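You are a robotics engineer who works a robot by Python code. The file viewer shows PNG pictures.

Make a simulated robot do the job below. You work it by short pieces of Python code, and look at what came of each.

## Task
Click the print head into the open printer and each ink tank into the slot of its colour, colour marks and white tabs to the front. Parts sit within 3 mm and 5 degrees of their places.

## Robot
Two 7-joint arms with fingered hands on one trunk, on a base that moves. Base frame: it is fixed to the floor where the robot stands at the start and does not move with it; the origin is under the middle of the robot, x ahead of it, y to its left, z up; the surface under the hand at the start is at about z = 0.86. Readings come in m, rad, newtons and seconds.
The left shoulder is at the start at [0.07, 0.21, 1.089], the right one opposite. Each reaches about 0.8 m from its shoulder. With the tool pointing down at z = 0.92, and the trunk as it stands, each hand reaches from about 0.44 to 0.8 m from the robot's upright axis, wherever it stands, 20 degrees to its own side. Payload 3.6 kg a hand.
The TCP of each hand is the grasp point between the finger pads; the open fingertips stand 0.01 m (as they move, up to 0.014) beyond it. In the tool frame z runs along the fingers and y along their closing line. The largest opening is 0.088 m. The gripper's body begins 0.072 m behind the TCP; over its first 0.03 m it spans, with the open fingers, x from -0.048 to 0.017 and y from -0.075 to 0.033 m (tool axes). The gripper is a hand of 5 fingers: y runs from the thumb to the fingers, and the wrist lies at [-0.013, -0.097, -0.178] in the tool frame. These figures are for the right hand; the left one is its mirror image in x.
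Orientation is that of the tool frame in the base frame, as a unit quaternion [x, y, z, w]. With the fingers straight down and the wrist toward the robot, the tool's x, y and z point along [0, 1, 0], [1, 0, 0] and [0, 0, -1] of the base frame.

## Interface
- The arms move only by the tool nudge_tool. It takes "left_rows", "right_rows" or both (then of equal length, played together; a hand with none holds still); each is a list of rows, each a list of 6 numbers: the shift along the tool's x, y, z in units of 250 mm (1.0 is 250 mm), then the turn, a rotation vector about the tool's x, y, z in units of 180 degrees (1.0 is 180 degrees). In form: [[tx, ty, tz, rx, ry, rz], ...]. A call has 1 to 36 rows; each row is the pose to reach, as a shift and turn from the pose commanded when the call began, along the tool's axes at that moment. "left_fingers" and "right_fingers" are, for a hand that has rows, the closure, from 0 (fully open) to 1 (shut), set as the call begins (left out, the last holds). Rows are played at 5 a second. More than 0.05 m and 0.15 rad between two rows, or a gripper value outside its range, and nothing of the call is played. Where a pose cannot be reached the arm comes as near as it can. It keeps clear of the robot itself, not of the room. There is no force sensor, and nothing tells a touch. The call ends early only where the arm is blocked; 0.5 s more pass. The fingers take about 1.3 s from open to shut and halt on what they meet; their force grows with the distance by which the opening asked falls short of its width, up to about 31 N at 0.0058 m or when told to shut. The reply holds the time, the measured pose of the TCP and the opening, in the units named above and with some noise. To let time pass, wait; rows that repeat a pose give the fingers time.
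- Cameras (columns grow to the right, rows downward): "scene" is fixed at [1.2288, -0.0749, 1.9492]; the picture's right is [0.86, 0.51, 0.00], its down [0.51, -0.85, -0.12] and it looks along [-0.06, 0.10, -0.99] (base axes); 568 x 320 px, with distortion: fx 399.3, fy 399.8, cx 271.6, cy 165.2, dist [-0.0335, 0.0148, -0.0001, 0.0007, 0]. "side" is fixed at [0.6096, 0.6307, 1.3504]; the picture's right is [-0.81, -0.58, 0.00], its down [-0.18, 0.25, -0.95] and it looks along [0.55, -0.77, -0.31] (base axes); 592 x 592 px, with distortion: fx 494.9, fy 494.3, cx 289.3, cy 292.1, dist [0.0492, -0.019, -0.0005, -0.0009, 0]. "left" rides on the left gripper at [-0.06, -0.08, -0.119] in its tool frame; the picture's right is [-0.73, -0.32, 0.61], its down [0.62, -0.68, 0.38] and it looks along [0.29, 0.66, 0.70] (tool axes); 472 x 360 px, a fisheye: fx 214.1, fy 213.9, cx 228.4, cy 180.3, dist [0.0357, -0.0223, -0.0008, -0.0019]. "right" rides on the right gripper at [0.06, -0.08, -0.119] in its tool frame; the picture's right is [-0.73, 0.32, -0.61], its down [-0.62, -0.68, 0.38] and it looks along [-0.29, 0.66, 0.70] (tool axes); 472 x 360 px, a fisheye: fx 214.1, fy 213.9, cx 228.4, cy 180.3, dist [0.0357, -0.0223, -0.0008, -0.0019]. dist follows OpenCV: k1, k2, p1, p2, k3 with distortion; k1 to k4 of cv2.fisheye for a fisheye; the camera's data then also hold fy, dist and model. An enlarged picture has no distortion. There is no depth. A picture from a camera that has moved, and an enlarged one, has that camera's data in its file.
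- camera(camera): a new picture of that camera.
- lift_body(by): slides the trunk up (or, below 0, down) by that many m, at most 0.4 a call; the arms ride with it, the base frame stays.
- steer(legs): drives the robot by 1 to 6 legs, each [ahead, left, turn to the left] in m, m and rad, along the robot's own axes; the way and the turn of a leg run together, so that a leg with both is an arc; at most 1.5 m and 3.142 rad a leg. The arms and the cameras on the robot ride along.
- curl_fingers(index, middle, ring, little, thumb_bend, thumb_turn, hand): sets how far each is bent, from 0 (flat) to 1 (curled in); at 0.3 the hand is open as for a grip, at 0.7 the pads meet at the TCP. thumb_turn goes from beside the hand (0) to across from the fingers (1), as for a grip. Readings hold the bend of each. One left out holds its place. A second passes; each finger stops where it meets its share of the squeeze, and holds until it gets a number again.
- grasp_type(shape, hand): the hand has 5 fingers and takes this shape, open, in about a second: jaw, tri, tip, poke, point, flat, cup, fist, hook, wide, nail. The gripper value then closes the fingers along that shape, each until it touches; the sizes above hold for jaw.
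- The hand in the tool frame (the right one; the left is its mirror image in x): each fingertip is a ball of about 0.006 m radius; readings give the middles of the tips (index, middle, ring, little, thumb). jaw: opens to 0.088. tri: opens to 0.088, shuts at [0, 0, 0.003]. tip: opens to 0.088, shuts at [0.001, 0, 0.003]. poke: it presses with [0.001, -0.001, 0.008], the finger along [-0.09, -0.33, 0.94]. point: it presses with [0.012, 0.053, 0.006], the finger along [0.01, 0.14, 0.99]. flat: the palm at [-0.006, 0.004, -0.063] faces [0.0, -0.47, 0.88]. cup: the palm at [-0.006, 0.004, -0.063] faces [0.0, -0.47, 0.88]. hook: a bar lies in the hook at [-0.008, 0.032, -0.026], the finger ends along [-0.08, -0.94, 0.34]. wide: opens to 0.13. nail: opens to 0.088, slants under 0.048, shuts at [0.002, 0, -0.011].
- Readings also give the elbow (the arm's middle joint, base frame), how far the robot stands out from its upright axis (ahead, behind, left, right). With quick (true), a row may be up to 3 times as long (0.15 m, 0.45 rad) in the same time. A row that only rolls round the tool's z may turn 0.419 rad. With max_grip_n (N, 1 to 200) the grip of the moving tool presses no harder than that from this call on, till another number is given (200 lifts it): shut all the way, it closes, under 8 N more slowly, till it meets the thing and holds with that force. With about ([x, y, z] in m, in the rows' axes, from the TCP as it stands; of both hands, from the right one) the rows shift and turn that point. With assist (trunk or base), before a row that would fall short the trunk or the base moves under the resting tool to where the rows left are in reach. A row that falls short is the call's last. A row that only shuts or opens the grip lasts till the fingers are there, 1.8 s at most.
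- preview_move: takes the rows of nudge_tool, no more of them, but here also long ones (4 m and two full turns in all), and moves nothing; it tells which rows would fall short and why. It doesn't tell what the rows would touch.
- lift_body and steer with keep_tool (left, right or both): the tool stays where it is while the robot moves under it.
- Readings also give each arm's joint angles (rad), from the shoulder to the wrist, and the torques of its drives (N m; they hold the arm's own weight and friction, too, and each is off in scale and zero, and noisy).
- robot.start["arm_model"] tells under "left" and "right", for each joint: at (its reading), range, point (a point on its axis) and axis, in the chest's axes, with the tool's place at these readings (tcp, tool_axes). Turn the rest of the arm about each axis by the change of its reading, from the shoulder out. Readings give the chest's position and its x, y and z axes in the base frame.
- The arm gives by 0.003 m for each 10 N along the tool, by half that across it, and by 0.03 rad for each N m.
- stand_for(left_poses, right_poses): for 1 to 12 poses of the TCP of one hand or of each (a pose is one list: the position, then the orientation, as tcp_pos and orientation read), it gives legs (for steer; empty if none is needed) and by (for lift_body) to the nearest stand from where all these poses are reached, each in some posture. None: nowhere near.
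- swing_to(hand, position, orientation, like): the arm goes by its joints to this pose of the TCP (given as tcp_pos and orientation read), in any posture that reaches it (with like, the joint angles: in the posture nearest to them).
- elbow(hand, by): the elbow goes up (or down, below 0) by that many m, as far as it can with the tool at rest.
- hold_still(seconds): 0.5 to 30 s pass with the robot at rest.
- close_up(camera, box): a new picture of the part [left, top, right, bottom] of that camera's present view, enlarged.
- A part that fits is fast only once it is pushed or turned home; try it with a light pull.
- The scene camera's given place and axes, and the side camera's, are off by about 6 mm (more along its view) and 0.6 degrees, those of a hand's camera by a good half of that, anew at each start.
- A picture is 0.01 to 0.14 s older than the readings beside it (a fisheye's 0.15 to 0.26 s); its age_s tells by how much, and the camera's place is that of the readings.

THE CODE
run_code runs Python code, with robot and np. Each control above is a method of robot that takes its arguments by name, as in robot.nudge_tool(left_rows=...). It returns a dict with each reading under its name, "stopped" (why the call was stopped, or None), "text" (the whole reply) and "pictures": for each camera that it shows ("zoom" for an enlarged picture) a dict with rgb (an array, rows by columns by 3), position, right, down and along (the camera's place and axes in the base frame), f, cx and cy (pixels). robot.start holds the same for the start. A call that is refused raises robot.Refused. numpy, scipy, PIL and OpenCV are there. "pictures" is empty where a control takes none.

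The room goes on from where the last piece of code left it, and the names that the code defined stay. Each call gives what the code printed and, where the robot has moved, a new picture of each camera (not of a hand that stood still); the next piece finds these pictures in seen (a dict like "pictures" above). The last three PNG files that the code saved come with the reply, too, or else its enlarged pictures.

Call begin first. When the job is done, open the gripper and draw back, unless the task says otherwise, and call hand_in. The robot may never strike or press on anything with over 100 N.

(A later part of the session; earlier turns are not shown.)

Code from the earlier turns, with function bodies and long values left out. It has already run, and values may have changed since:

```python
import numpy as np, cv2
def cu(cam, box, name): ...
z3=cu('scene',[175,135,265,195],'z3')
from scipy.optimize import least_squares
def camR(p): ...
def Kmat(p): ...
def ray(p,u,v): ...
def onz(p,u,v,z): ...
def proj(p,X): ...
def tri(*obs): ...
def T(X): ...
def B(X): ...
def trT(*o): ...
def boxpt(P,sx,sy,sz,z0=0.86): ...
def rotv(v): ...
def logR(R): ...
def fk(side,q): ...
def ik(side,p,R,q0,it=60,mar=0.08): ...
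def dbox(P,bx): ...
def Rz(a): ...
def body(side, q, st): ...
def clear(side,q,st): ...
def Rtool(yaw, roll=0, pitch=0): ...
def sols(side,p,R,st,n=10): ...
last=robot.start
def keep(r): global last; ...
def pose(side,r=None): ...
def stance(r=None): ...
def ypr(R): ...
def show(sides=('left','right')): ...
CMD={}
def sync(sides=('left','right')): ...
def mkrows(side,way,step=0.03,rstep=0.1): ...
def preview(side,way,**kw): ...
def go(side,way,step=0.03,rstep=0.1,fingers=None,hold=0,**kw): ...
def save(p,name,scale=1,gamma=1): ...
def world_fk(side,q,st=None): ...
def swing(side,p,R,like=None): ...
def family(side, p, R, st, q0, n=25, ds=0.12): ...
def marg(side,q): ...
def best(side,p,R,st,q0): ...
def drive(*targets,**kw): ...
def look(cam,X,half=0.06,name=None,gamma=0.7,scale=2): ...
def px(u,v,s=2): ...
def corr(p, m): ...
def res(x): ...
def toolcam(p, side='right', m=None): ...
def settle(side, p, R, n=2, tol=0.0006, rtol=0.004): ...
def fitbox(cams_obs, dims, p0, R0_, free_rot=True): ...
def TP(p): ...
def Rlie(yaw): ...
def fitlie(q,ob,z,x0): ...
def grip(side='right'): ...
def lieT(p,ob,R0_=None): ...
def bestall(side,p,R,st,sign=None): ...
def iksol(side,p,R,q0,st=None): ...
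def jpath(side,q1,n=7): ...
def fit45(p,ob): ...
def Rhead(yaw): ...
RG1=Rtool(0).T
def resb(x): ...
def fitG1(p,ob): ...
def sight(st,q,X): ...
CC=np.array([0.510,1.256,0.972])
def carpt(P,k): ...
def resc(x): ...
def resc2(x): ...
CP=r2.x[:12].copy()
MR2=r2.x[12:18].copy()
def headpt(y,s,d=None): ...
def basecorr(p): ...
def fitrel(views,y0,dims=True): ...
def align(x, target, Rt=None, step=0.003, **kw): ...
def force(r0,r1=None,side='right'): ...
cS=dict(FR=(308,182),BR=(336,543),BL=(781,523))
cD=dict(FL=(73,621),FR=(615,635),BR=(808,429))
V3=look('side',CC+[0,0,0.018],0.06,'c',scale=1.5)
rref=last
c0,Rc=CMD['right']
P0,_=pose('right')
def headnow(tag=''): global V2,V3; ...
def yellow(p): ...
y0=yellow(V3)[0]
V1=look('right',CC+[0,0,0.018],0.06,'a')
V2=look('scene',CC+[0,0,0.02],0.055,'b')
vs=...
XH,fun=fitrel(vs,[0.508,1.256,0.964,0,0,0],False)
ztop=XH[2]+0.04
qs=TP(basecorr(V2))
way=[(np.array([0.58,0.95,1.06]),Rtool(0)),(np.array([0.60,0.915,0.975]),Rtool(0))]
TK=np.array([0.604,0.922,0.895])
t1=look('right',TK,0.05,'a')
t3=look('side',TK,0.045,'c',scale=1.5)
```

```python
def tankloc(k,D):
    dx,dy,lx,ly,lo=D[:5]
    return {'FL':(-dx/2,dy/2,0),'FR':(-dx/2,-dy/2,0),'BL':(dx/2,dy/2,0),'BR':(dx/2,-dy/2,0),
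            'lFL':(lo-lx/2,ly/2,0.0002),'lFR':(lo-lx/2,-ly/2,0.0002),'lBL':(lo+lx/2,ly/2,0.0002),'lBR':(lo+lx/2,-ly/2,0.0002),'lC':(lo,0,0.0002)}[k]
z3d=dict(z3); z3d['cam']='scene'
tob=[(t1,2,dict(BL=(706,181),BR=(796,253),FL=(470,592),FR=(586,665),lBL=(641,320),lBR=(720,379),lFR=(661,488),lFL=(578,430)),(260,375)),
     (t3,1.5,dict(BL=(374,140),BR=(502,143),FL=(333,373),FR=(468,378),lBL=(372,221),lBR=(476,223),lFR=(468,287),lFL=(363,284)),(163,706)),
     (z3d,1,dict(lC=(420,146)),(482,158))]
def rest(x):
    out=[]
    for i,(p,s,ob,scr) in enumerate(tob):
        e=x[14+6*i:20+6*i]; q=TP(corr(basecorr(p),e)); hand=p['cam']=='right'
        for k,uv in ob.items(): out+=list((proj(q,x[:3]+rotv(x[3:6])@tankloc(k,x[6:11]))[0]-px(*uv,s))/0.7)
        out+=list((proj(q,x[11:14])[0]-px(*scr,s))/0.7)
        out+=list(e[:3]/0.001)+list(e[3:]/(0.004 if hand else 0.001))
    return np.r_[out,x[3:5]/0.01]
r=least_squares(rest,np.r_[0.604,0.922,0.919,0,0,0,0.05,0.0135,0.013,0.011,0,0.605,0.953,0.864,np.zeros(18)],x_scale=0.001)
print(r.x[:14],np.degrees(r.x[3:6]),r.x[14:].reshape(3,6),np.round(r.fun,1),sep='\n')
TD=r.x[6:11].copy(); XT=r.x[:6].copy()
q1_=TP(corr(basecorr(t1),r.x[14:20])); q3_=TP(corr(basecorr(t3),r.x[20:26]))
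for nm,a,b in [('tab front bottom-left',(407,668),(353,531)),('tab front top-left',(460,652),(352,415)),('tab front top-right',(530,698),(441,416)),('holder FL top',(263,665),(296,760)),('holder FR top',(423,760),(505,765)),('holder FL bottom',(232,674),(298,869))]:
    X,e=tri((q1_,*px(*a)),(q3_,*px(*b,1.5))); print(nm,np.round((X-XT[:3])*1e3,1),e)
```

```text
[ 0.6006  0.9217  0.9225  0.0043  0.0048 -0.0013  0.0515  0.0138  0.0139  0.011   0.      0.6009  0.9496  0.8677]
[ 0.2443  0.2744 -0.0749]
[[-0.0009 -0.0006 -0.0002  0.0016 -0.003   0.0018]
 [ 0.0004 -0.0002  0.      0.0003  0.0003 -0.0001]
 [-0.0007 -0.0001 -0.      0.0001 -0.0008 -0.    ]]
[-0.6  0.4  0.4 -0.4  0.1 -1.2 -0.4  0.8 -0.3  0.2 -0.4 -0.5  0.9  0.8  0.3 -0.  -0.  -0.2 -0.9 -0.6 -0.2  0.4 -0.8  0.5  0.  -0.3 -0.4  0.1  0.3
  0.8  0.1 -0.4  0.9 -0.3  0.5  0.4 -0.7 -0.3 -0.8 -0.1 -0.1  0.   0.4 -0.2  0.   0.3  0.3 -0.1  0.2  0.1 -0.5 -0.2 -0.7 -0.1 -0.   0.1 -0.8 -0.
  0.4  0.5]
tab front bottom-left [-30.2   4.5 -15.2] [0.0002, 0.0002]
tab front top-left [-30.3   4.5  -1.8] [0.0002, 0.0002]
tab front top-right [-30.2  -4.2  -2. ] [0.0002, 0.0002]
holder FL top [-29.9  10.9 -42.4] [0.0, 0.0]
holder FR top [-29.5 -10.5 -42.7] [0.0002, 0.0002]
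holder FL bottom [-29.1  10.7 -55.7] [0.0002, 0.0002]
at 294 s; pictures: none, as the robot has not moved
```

```python
tg=np.array([0.599,0.921,0.9155])
go('right',[(tg+[0,0,0.025],Rtool(0)),(tg,Rtool(0))],step=0.008,hold=2); show(['right']); grip()
t1=look('right',TK+[0,0,0.012],0.055,'a'); t2=look('scene',TK,0.045,'b'); t3=look('side',TK+[0,0,0.01],0.045,'c',scale=1.5)
```

```text
t 295.9 stance [-0.159  1.131 57.038  1.31 ] out [0.273, 0.267, 0.406, 0.799]
right [0.6008 0.9198 0.9152] ypr [ 0.1 -0.2 -0.2] w 0.0738 q [ 1.06  1.7  -2.07  1.21  1.04 -0.14  1.27] elbow [0.301 0.892 1.305] clr 0.038 tanks
w 0.0738 [[0.0006, 0.0442, 0.0032], [-0.0071, -0.0027, -0.0389], [0.0005, -0.0442, 0.0015]]
at 296 s; pictures: scene, right, side, a.png, b.png, c.png
```

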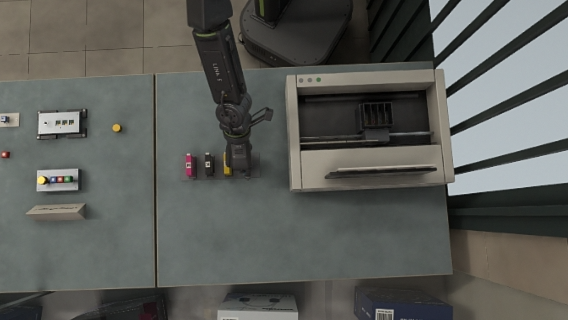

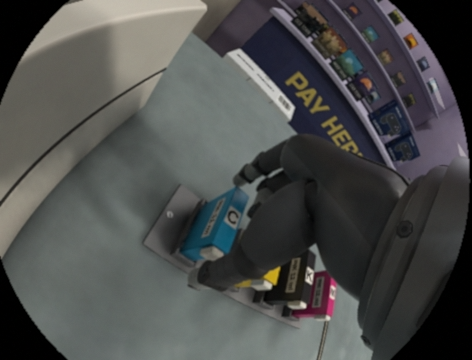

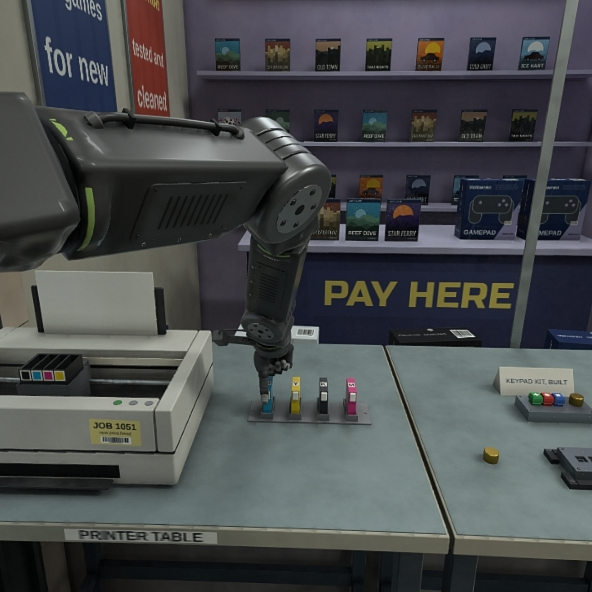

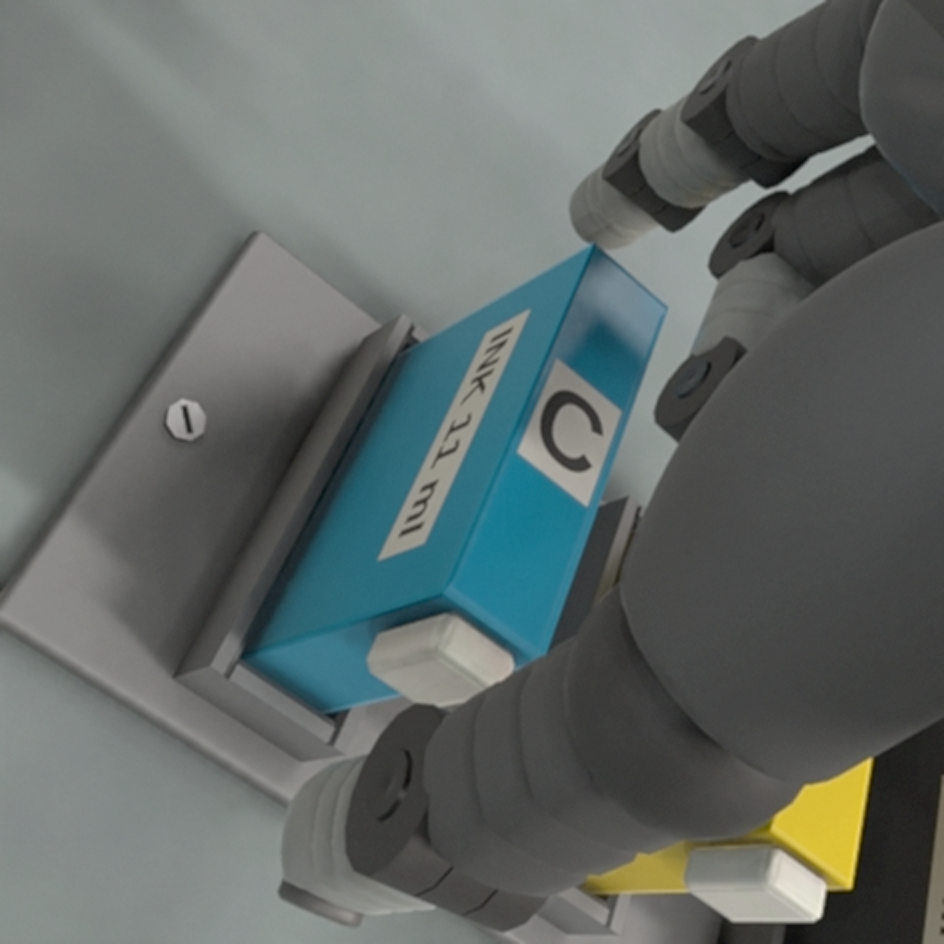

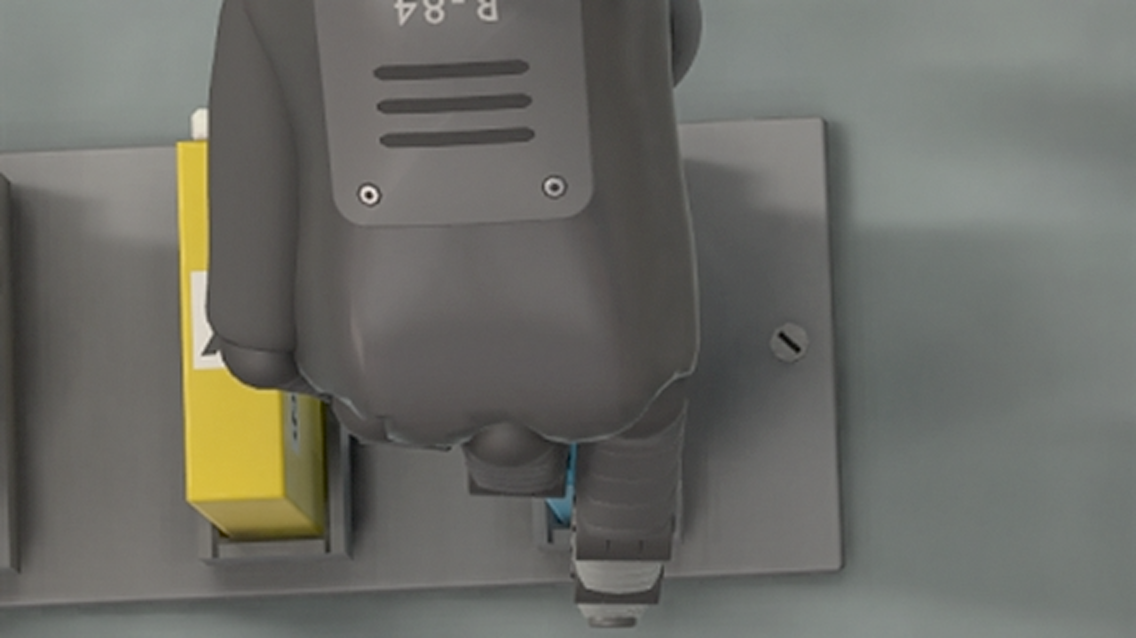

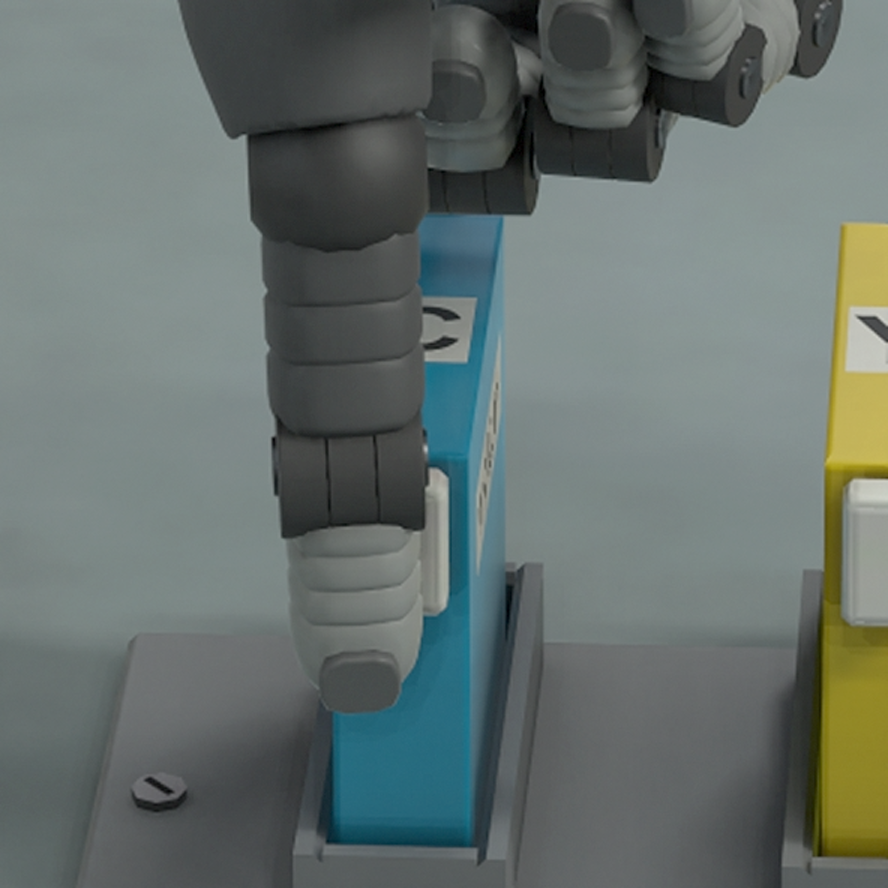

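```python
def fittank(views,y0,rotprior=1.0):
    # views: (camera dict in one common frame, scale, observations)
    def f(x):
        out=[]
        for q,s,ob in views:
            for k,uv in ob.items(): out+=list((proj(q,x[:3]+rotv(x[3:6])@y0[1]@tankloc(k,TD))[0]-px(*uv,s))/0.7)
        return np.r_[out,x[3:6]/rotprior]
    r=least_squares(f,np.r_[y0[0],0,0,0],x_scale=0.001); return r.x,np.round(np.abs(r.fun).max(),1)
x,e=fittank([(toolcam(t1,'right',MR2),2,dict(BL=(593,244),BR=(668,307),FL=(443,597),lBL=(556,358),lBR=(622,410),lFR=(587,507),lFL=(516,452)))],([0,0,-0.005],RG1),0.01)
print(x[:3],np.degrees(x[3:]),e)
c,Rc=CMD['right']; tg=c+[0,-0.0026,0.0015]
go('right',[(tg,Rc)],hold=4,fingers=0.27,max_grip_n=9); show(['right']); grip()
t1=look('right',TK+[0,0,0.012],0.055,'a'); t2=look('scene',TK,0.045,'b'); t3=look('side',TK+[0,0,0.01],0.045,'c',scale=1.5)
```

```text
[-0.0008  0.0002 -0.0065] [-0.0387 -0.2447 -0.1664] 1.4
t 297.3 stance [-0.159  1.131 57.038  1.31 ] out [0.27, 0.267, 0.406, 0.8]
right [0.6014 0.9184 0.9155] ypr [ 0.1 -0.2 -0.2] w 0.0658 q [ 1.05  1.7  -2.06  1.21  1.07 -0.14  1.24] elbow [0.3   0.894 1.302] clr 0.04 tanks
w 0.0658 [[0.0001, 0.0378, 0.004], [-0.0071, -0.0027, -0.0389], [0.0003, -0.0389, 0.0019]]
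at 297 s; pictures: scene, right, side, a.png, b.png, c.png
```

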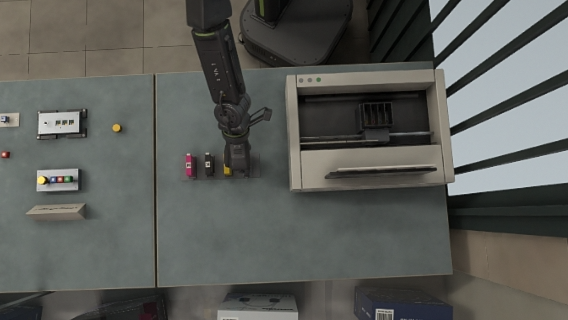

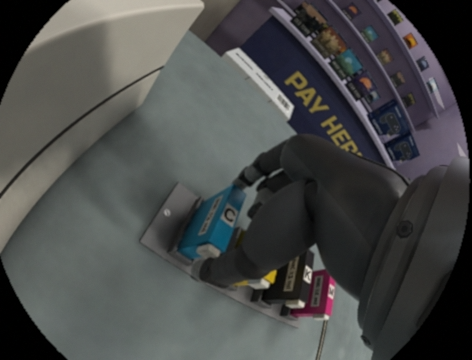

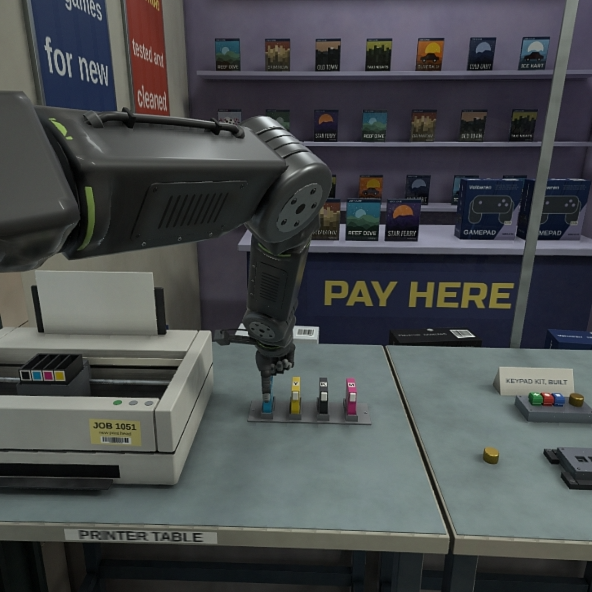

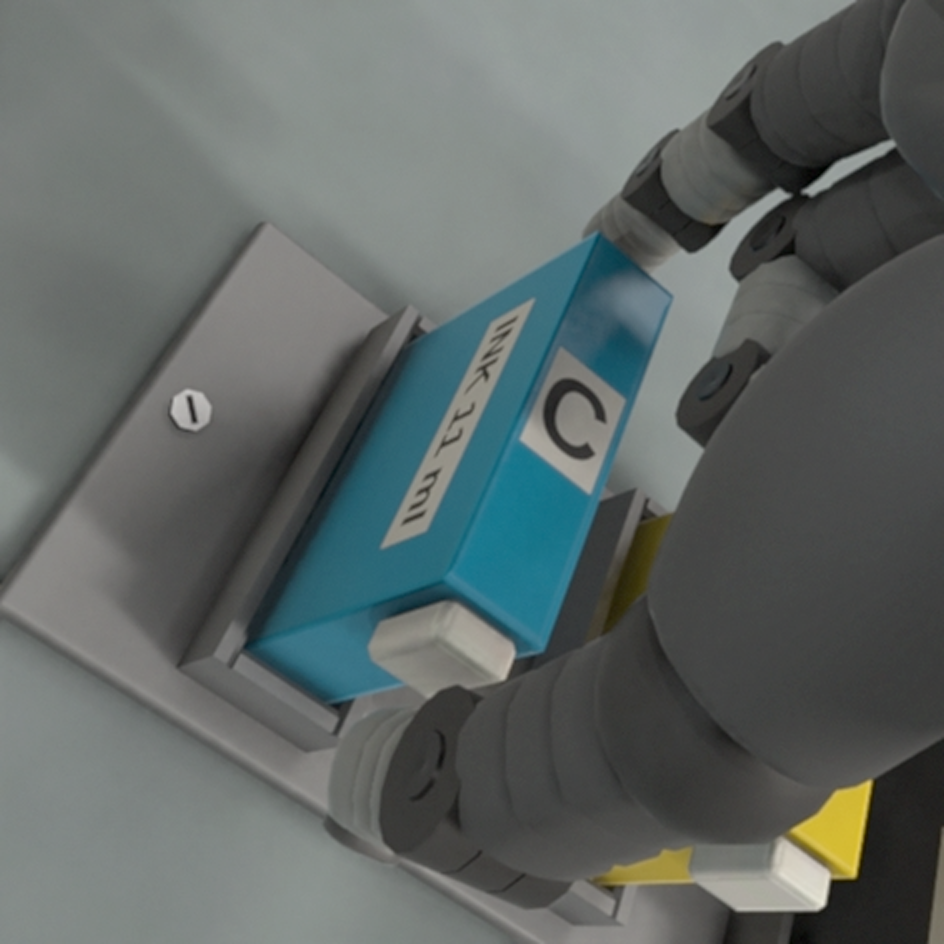

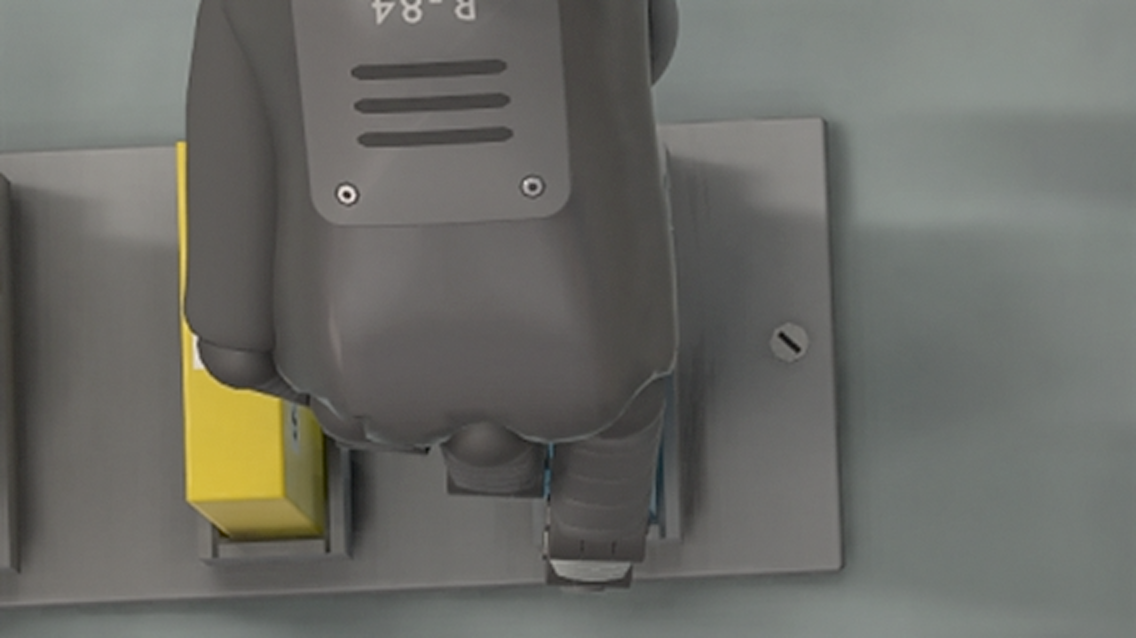

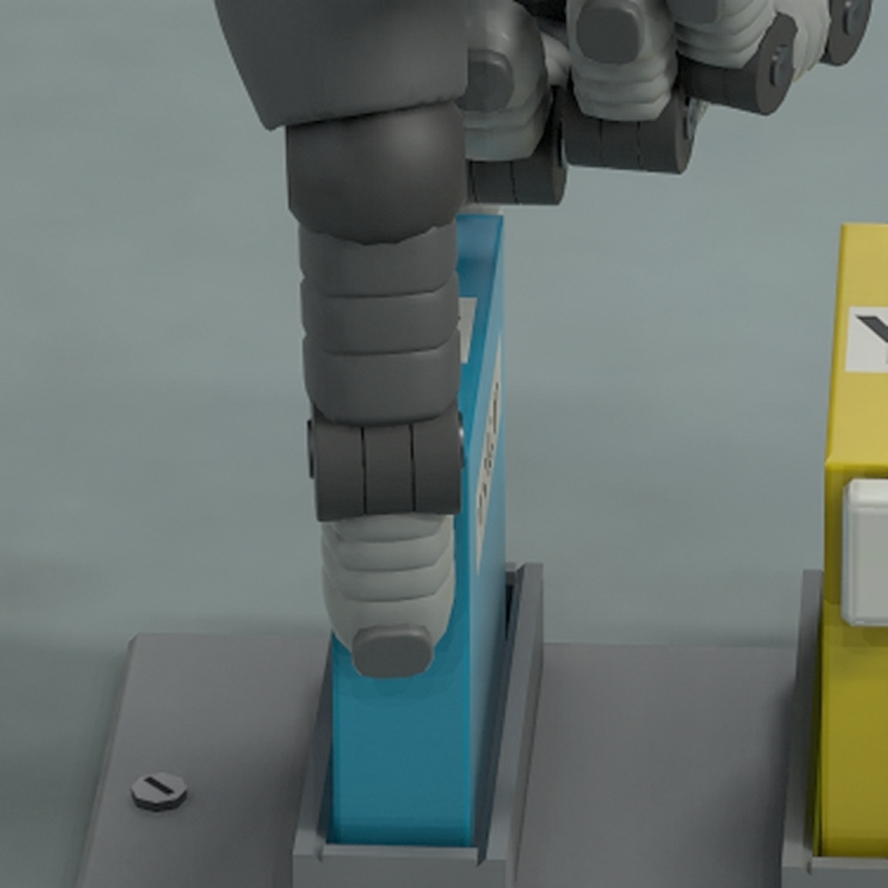

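```python
x,e=fittank([(toolcam(t1,'right',MR2),2,dict(BL=(598,233),BR=(673,296),FL=(444,582),FR=(548,650),lBL=(560,346),lBR=(626,399),lFR=(589,495),lFL=(519,440)))],([0,0,-0.005],RG1),0.01)
print(x[:3],np.degrees(x[3:]),e); TREF=x[:3].copy()
go('right',[CMD['right']],fingers=1.0,hold=6,max_grip_n=9); grip()
c,Rc=CMD['right']
go('right',[(c+[0,0,0.006],Rc)],step=0.002,hold=2); grip()
keep(robot.hold_still(seconds=3)); grip()
t1=look('right',TK+[0,0,0.016],0.055,'a'); t3=look('side',TK+[0,0,0.01],0.045,'c',scale=1.5)
```

```text
[ 0.0017  0.0008 -0.0057] [ 0.0723 -0.468  -0.3561] 2.0
w 0.0523 [[-0.0006, 0.0328, 0.0028], [-0.0067, -0.0036, -0.0483], [-0.0005, -0.032, 0.0034]]
w 0.0523 [[-0.0006, 0.0328, 0.0028], [-0.0071, -0.0018, -0.0489], [-0.0005, -0.032, 0.0034]]
w 0.0523 [[-0.0006, 0.0328, 0.0028], [-0.0071, -0.0018, -0.0489], [-0.0005, -0.032, 0.0034]]
at 304 s; pictures: scene, right, side, a.png, c.png
```

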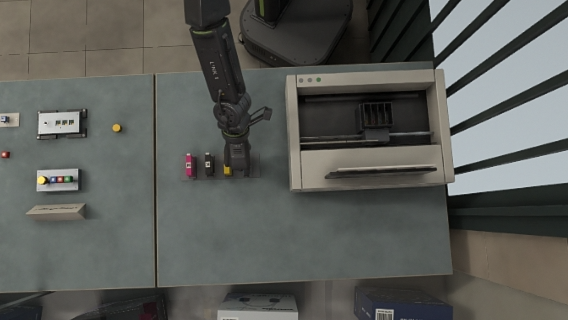

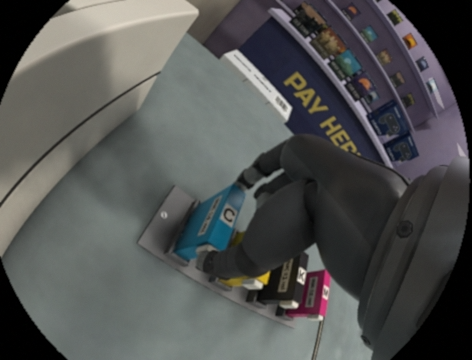

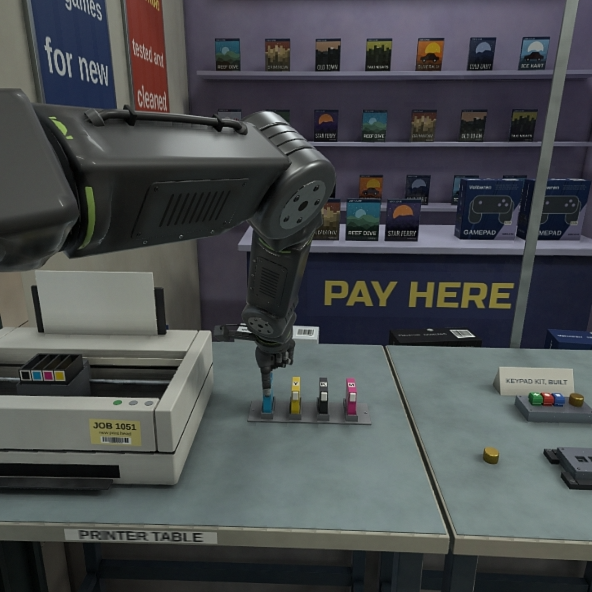

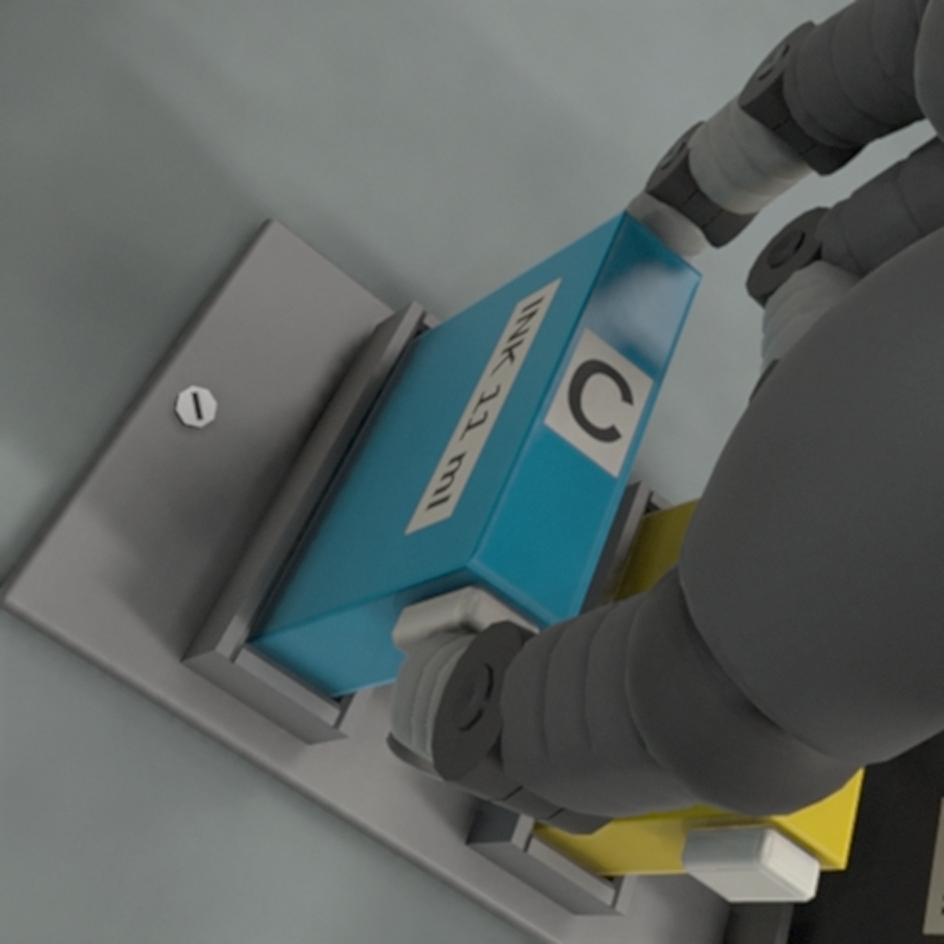

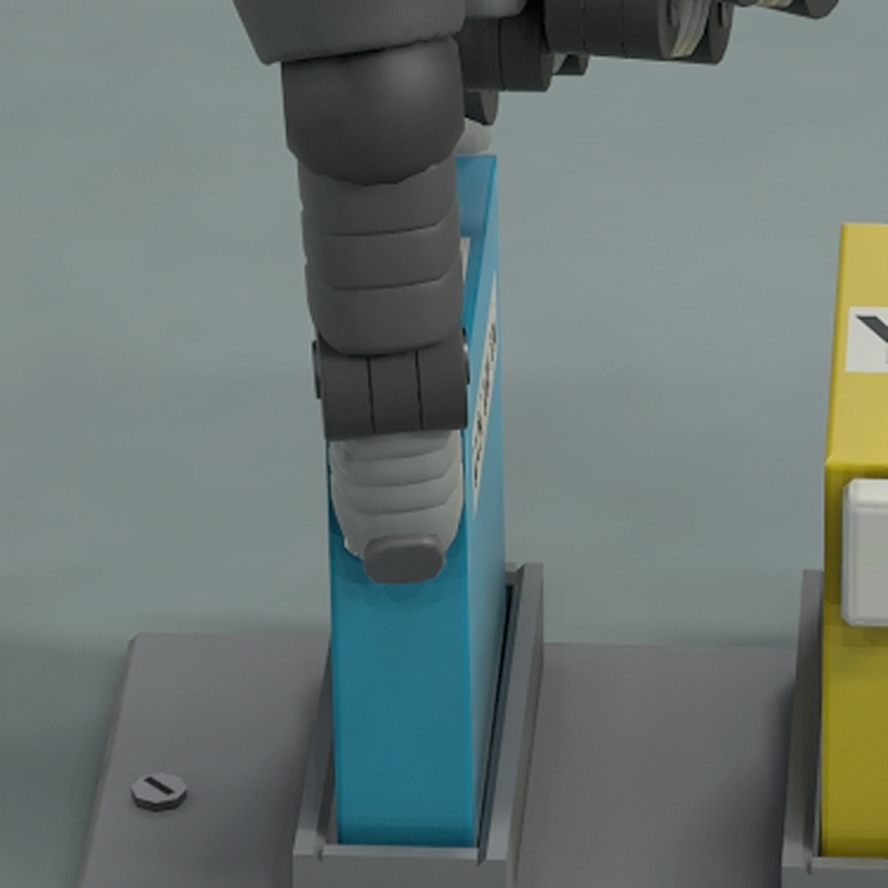

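```python
go('right',[(c+[0,0,0.03],Rc)],step=0.004); grip()
go('right',[(np.array([0.57,0.94,1.065]),Rtool(0))],step=0.012,hold=1); grip(); show(['right'])
SLOT={k:np.array([XH[0]+0.0002,XH[1]+o,ztop]) for k,o in dict(K=0.0255,C=0.0085,M=-0.0085,Y=-0.0255).items()}
way=[(np.array([0.507,1.06,1.065]),Rtool(0)),(np.array([0.507,SLOT['C'][1]-0.002,1.065]),Rtool(0))]
r=preview('right',way,step=0.014)
P,R=pose('right'); t1=look('right',P+[0,0,-0.018],0.055,'a'); t3=look('side',P+[0,0,-0.018],0.045,'c',scale=1.5)
```

```text
w 0.0523 [[-0.0006, 0.0328, 0.0028], [-0.0071, -0.0018, -0.0489], [0.0, -0.0323, 0.0029]]
w 0.0523 [[-0.0006, 0.0328, 0.0028], [-0.0071, -0.0018, -0.0489], [-0.0002, -0.0327, 0.0041]]
t 308.2 stance [-0.16   1.13  57.038  1.31 ] out [0.272, 0.267, 0.406, 0.763]
right [0.5713 0.9411 1.0644] ypr [ 0.1 -0.2 -0.2] w 0.0523 q [ 1.04  2.09 -1.59  1.65  1.25 -0.57  0.89] elbow [0.228 0.832 1.372] clr 0.152 printer
every row is in reach
right fingertips at the last pose, as now bent (base frame): [[1.353, 0.241, 1.06], [1.328, 0.266, 1.112], [1.315, 0.26, 1.118], [1.307, 0.255, 1.122], [1.317, 0.295, 1.06]]
at 308 s; pictures: scene, right, side, a.png, c.png
```

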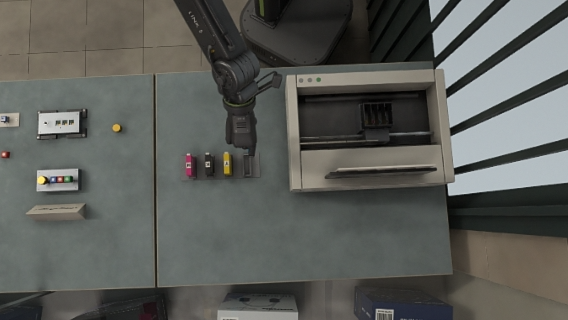

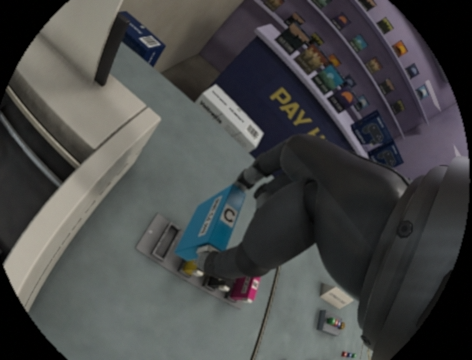

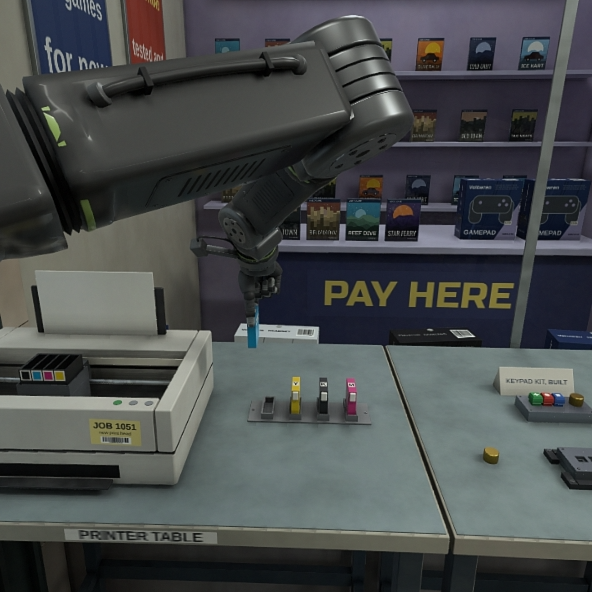

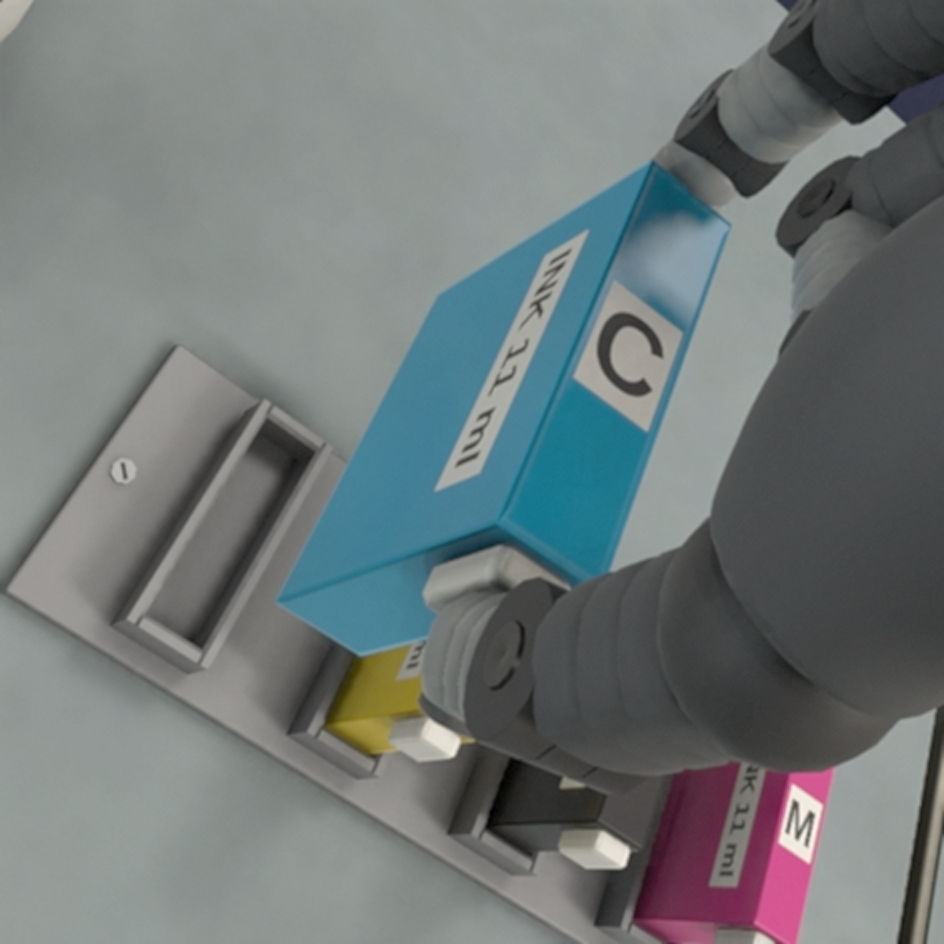

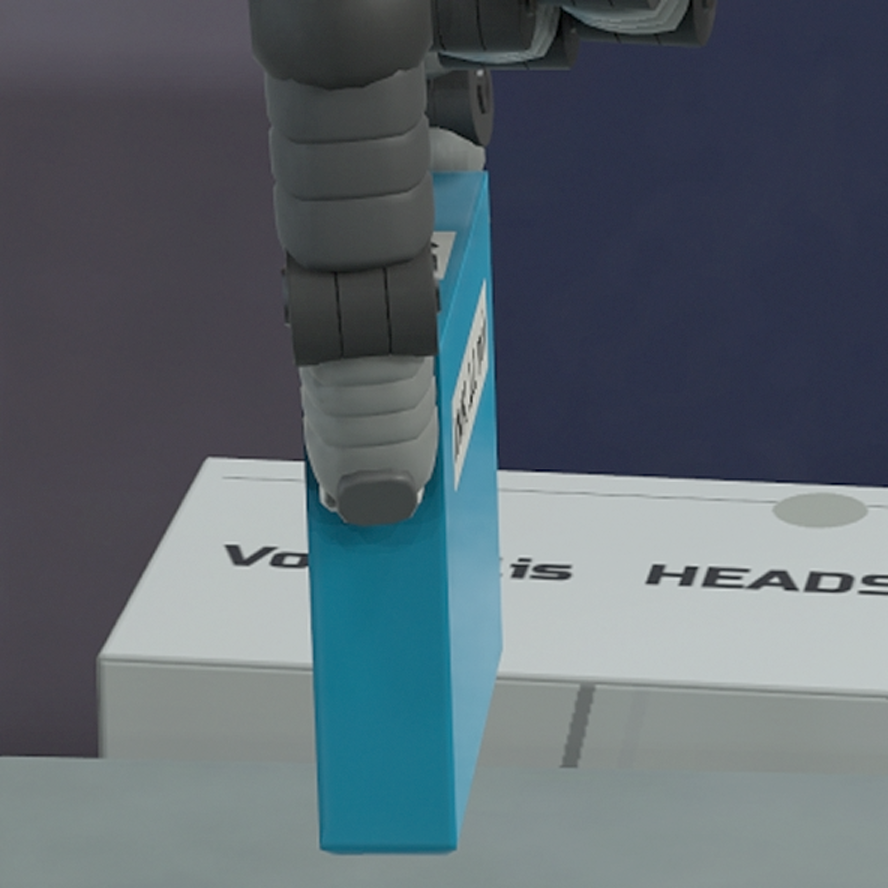

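```python
TH_=0.055
_tl=tankloc
def tankloc(k,D,h=None):
    h=TH_ if h is None else h
    if k[0]=='b': return tuple(np.array(_tl(k[1:],D))-[0,0,h])
    return _tl(k,D)
ob=dict(BL=(653,161),BR=(731,224),FL=(499,523),lBL=(614,280),lBR=(684,334),lFR=(648,433),lFL=(573,377),bFL=(277,602),bFR=(360,657),bBL=(438,297))
q=toolcam(t1,'right',MR2)
f=lambda x: np.concatenate([proj(q,x[:3]+rotv(x[3:6])@RG1@tankloc(k,TD,x[6]))[0]-px(*uv) for k,uv in ob.items()])
r=least_squares(f,[0,0,-0.005,0,0,0,0.055],x_scale=0.001); print(r.x,np.degrees(r.x[3:6]),np.round(r.fun,1)); TH_=float(r.x[6])
go('right',way,step=0.014,hold=2); grip(); show(['right'])
LK=SLOT['C']+[0,-0.004,0.022]
V1=look('right',LK,0.065,'a'); V2=look('scene',LK,0.055,'b'); V3=look('side',LK,0.06,'c',scale=1.5)
```

```text
[ 0.0017  0.0003 -0.0056 -0.0069 -0.0211 -0.0176  0.0548] [-0.3936 -1.2116 -1.0085] [-0.2 -0.1  0.3  0.6 -0.4  0.1  0.2  0.2 -0.4 -0.2  0.  -0.6  0.5  0.1 -0.6  0.6  0.6 -0.6 -0.  -0.1]
w 0.0523 [[-0.0006, 0.0328, 0.0028], [-0.0071, -0.0018, -0.0489], [-0.0002, -0.0327, 0.0041]]
t 314.4 stance [-0.159  1.132 57.038  1.311] out [0.509, 0.267, 0.406, 0.575]
right [0.5073 1.2635 1.0641] ypr [ 0.1 -0.2 -0.2] w 0.0523 q [ 1.11  1.42 -1.28  1.87  0.8  -1.38  1.55] elbow [0.343 0.971 1.286] clr 0.094 paper
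at 314 s; pictures: scene, right, side, a.png, b.png, c.png
```

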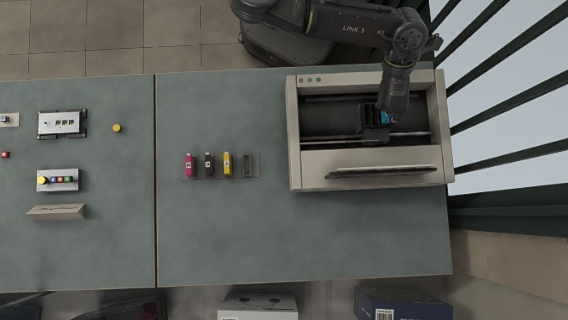

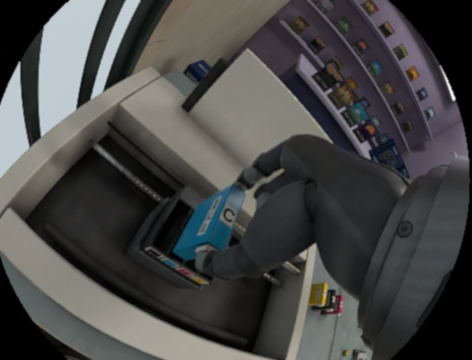

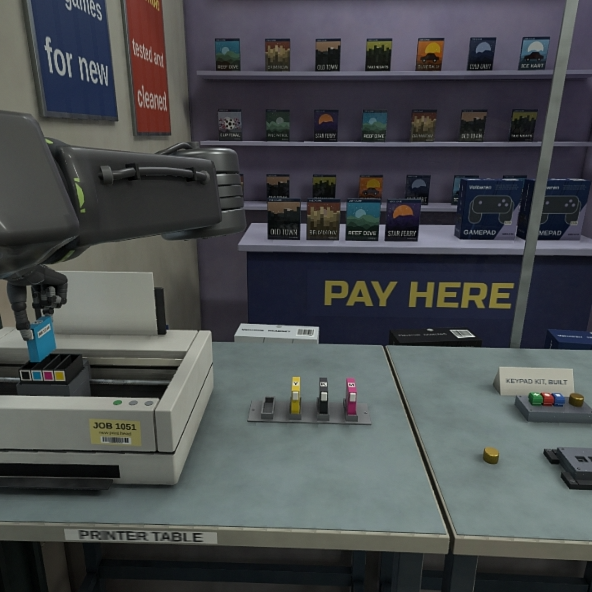

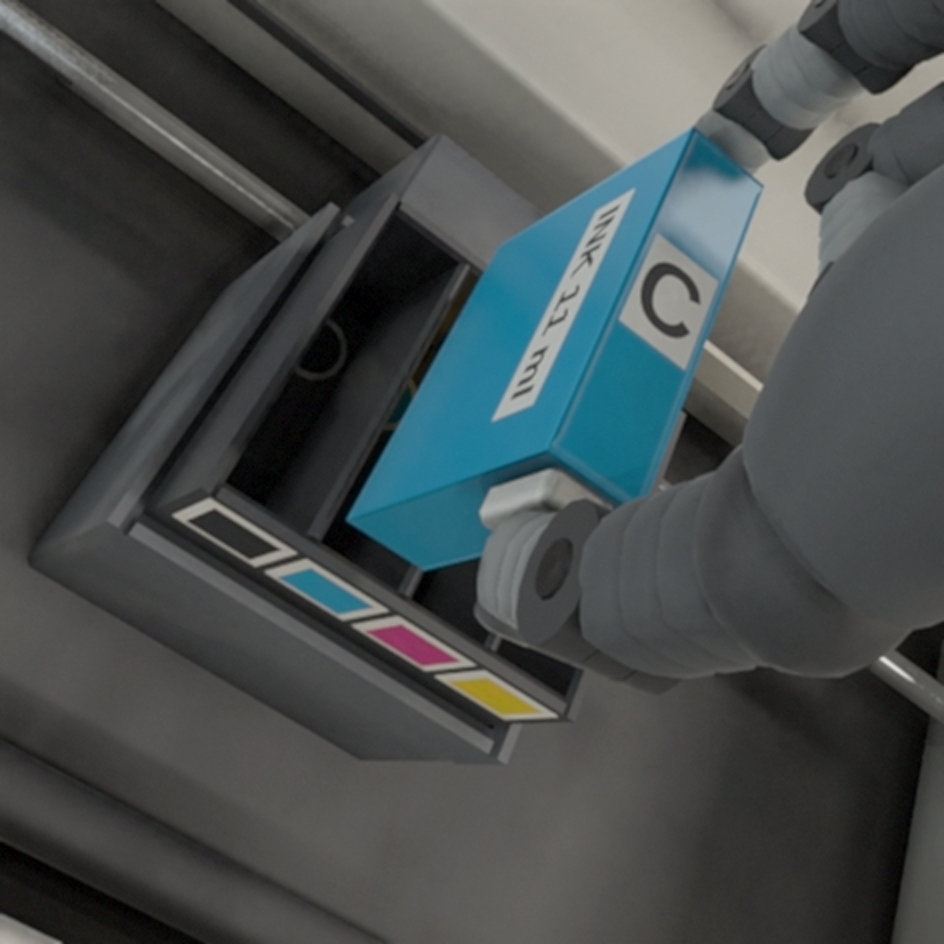

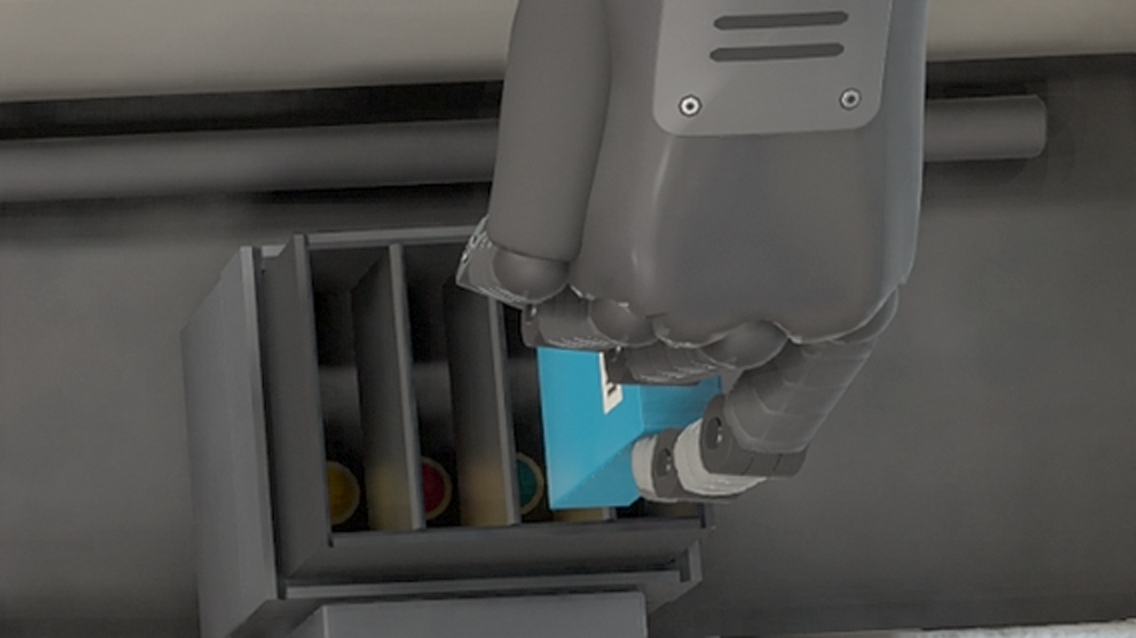

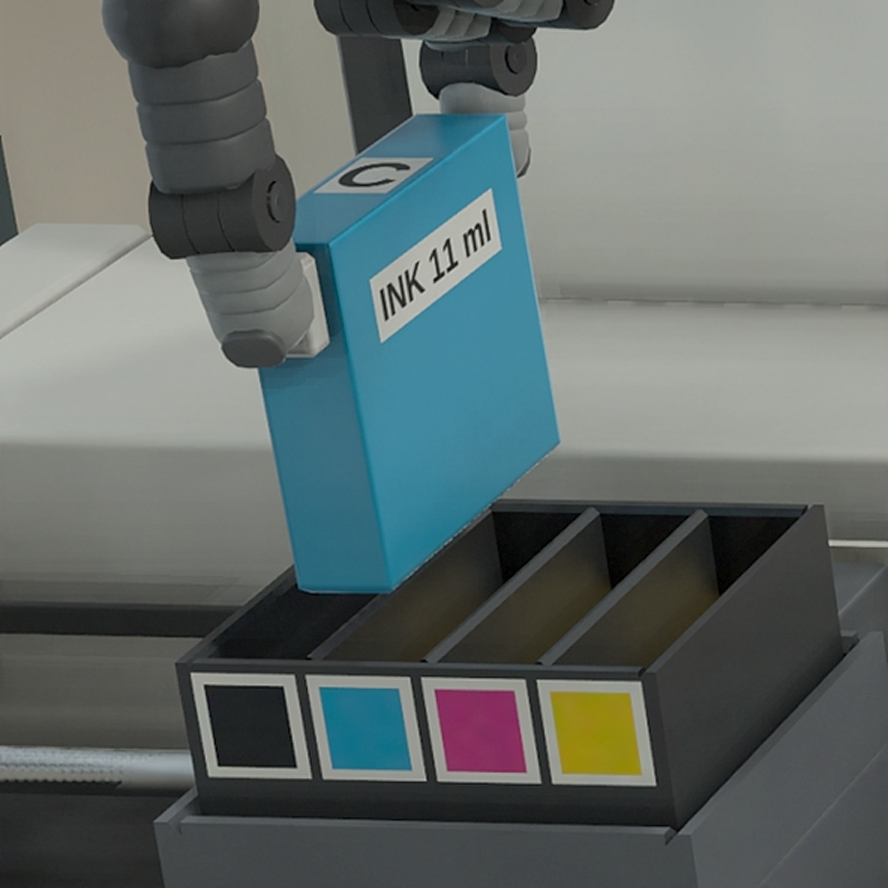

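```python
HK={'FL':(-1,1,1),'FR':(-1,-1,1),'BL':(1,1,1),'BR':(1,-1,1)}
YAWH=0.5*(XH[5]+CP[2]); print(np.degrees(YAWH))
def fitslot(views,slot,z0=0.06):
    def f(x):
        out=[]
        for i,(p,s,hob,tob) in enumerate(views):
            e=x[6+6*i:12+6*i]; q=TP(corr(basecorr(p),e)); hand=p['cam']=='right'
            for k,uv in hob.items():
                X=carpt(CP,k[1:]) if k[0]=='c' else headpt(XH,HK[k])
                out+=list((proj(q,X)[0]-px(*uv,s))/0.7)
            for k,uv in tob.items(): out+=list((proj(q,x[:3]+rotv(x[3:6])@(np.array(tankloc(k,TD))+[0,0,TH_]))[0]-px(*uv,s))/0.7)
            out+=list(e[:3]/(0.0015 if hand else 0.0002))+list(e[3:]/(0.005 if hand else 0.0002))
        return np.r_[out,x[3:6]/0.2]
    r=least_squares(f,np.r_[SLOT[slot]+[0,0,z0-TH_],np.zeros(3+6*len(views))],x_scale=0.001); x=r.x
    print(slot,'bottom offset (mm)',np.round((x[:3]-SLOT[slot])*1e3,2),'turn deg',np.round(np.degrees(x[3:6]-[0,0,YAWH]),2),'max res',np.round(np.abs(r.fun).max(),1),'at',int(np.argmax(np.abs(r.fun))))
    return x[:6]
vs=[(V1,2,dict(FL=(204,488),BL=(394,193),FR=(570,722),cFL=(106,523),cBL=(330,202),cFR=(503,764)),dict(BL=(693,128),BR=(764,186),FL=(550,448),lBL=(658,233),lBR=(719,281),lFR=(685,371),lFL=(619,320),bFL=(345,520),bFR=(423,573),bBL=(503,245))),
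(V2,2,dict(FR=(293,236),BR=(317,547),BL=(715,528)),dict(bBR=(551,508),BR=(644,434))),
(V3,1.5,dict(FL=(175,663),FR=(657,673),BR=(822,506)),dict(BL=(415,114),BR=(504,114),FR=(329,245),bFL=(298,590),bFR=(390,592),bBR=(560,443),lBL=(359,157),lBR=(434,158),lFR=(386,193),lFL=(312,193)))]
x=fitslot(vs,'C'); _=fitslot(vs[1:],'C'); _=fitslot(vs[:1],'C')
```

```text
0.11465752872519519
C bottom offset (mm) [ 0.29  1.84 10.69] turn deg [-0.85 -0.39 -0.21] max res 3.4 at 30
C bottom offset (mm) [ 0.42  2.04 10.6 ] turn deg [-0.72 -0.44 -0.23] max res 2.7 at 18
C bottom offset (mm) [ 0.25  1.65 10.93] turn deg [-1.19 -0.53 -0.24] max res 2.5 at 30
at 314 s; pictures: none, as the robot has not moved
```

```python
rref=last
align(x,SLOT['C']+[0,0,0.0025],Rz(YAWH)); grip(); show(['right'])
def views(slot):
    global V1,V2,V3
    LK=SLOT[slot]+[0,-0.004,0.022]
    V1=look('right',LK,0.065,'a'); V2=look('scene',LK,0.055,'b'); V3=look('side',LK,0.06,'c',scale=1.5)
views('C')
```

```text
w 0.0523 [[-0.0006, 0.0328, 0.0028], [-0.0071, -0.0018, -0.0489], [-0.0002, -0.0327, 0.0041]]
t 315.7 stance [-0.159  1.132 57.038  1.311] out [0.506, 0.267, 0.406, 0.575]
right [0.5076 1.259  1.0554] ypr [0.1 0.6 0.4] w 0.0523 q [ 1.09  1.44 -1.29  1.87  0.8  -1.34  1.56] elbow [0.341 0.963 1.289] clr 0.09 paper
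at 316 s; pictures: scene, right, side, a.png, b.png, c.png
```

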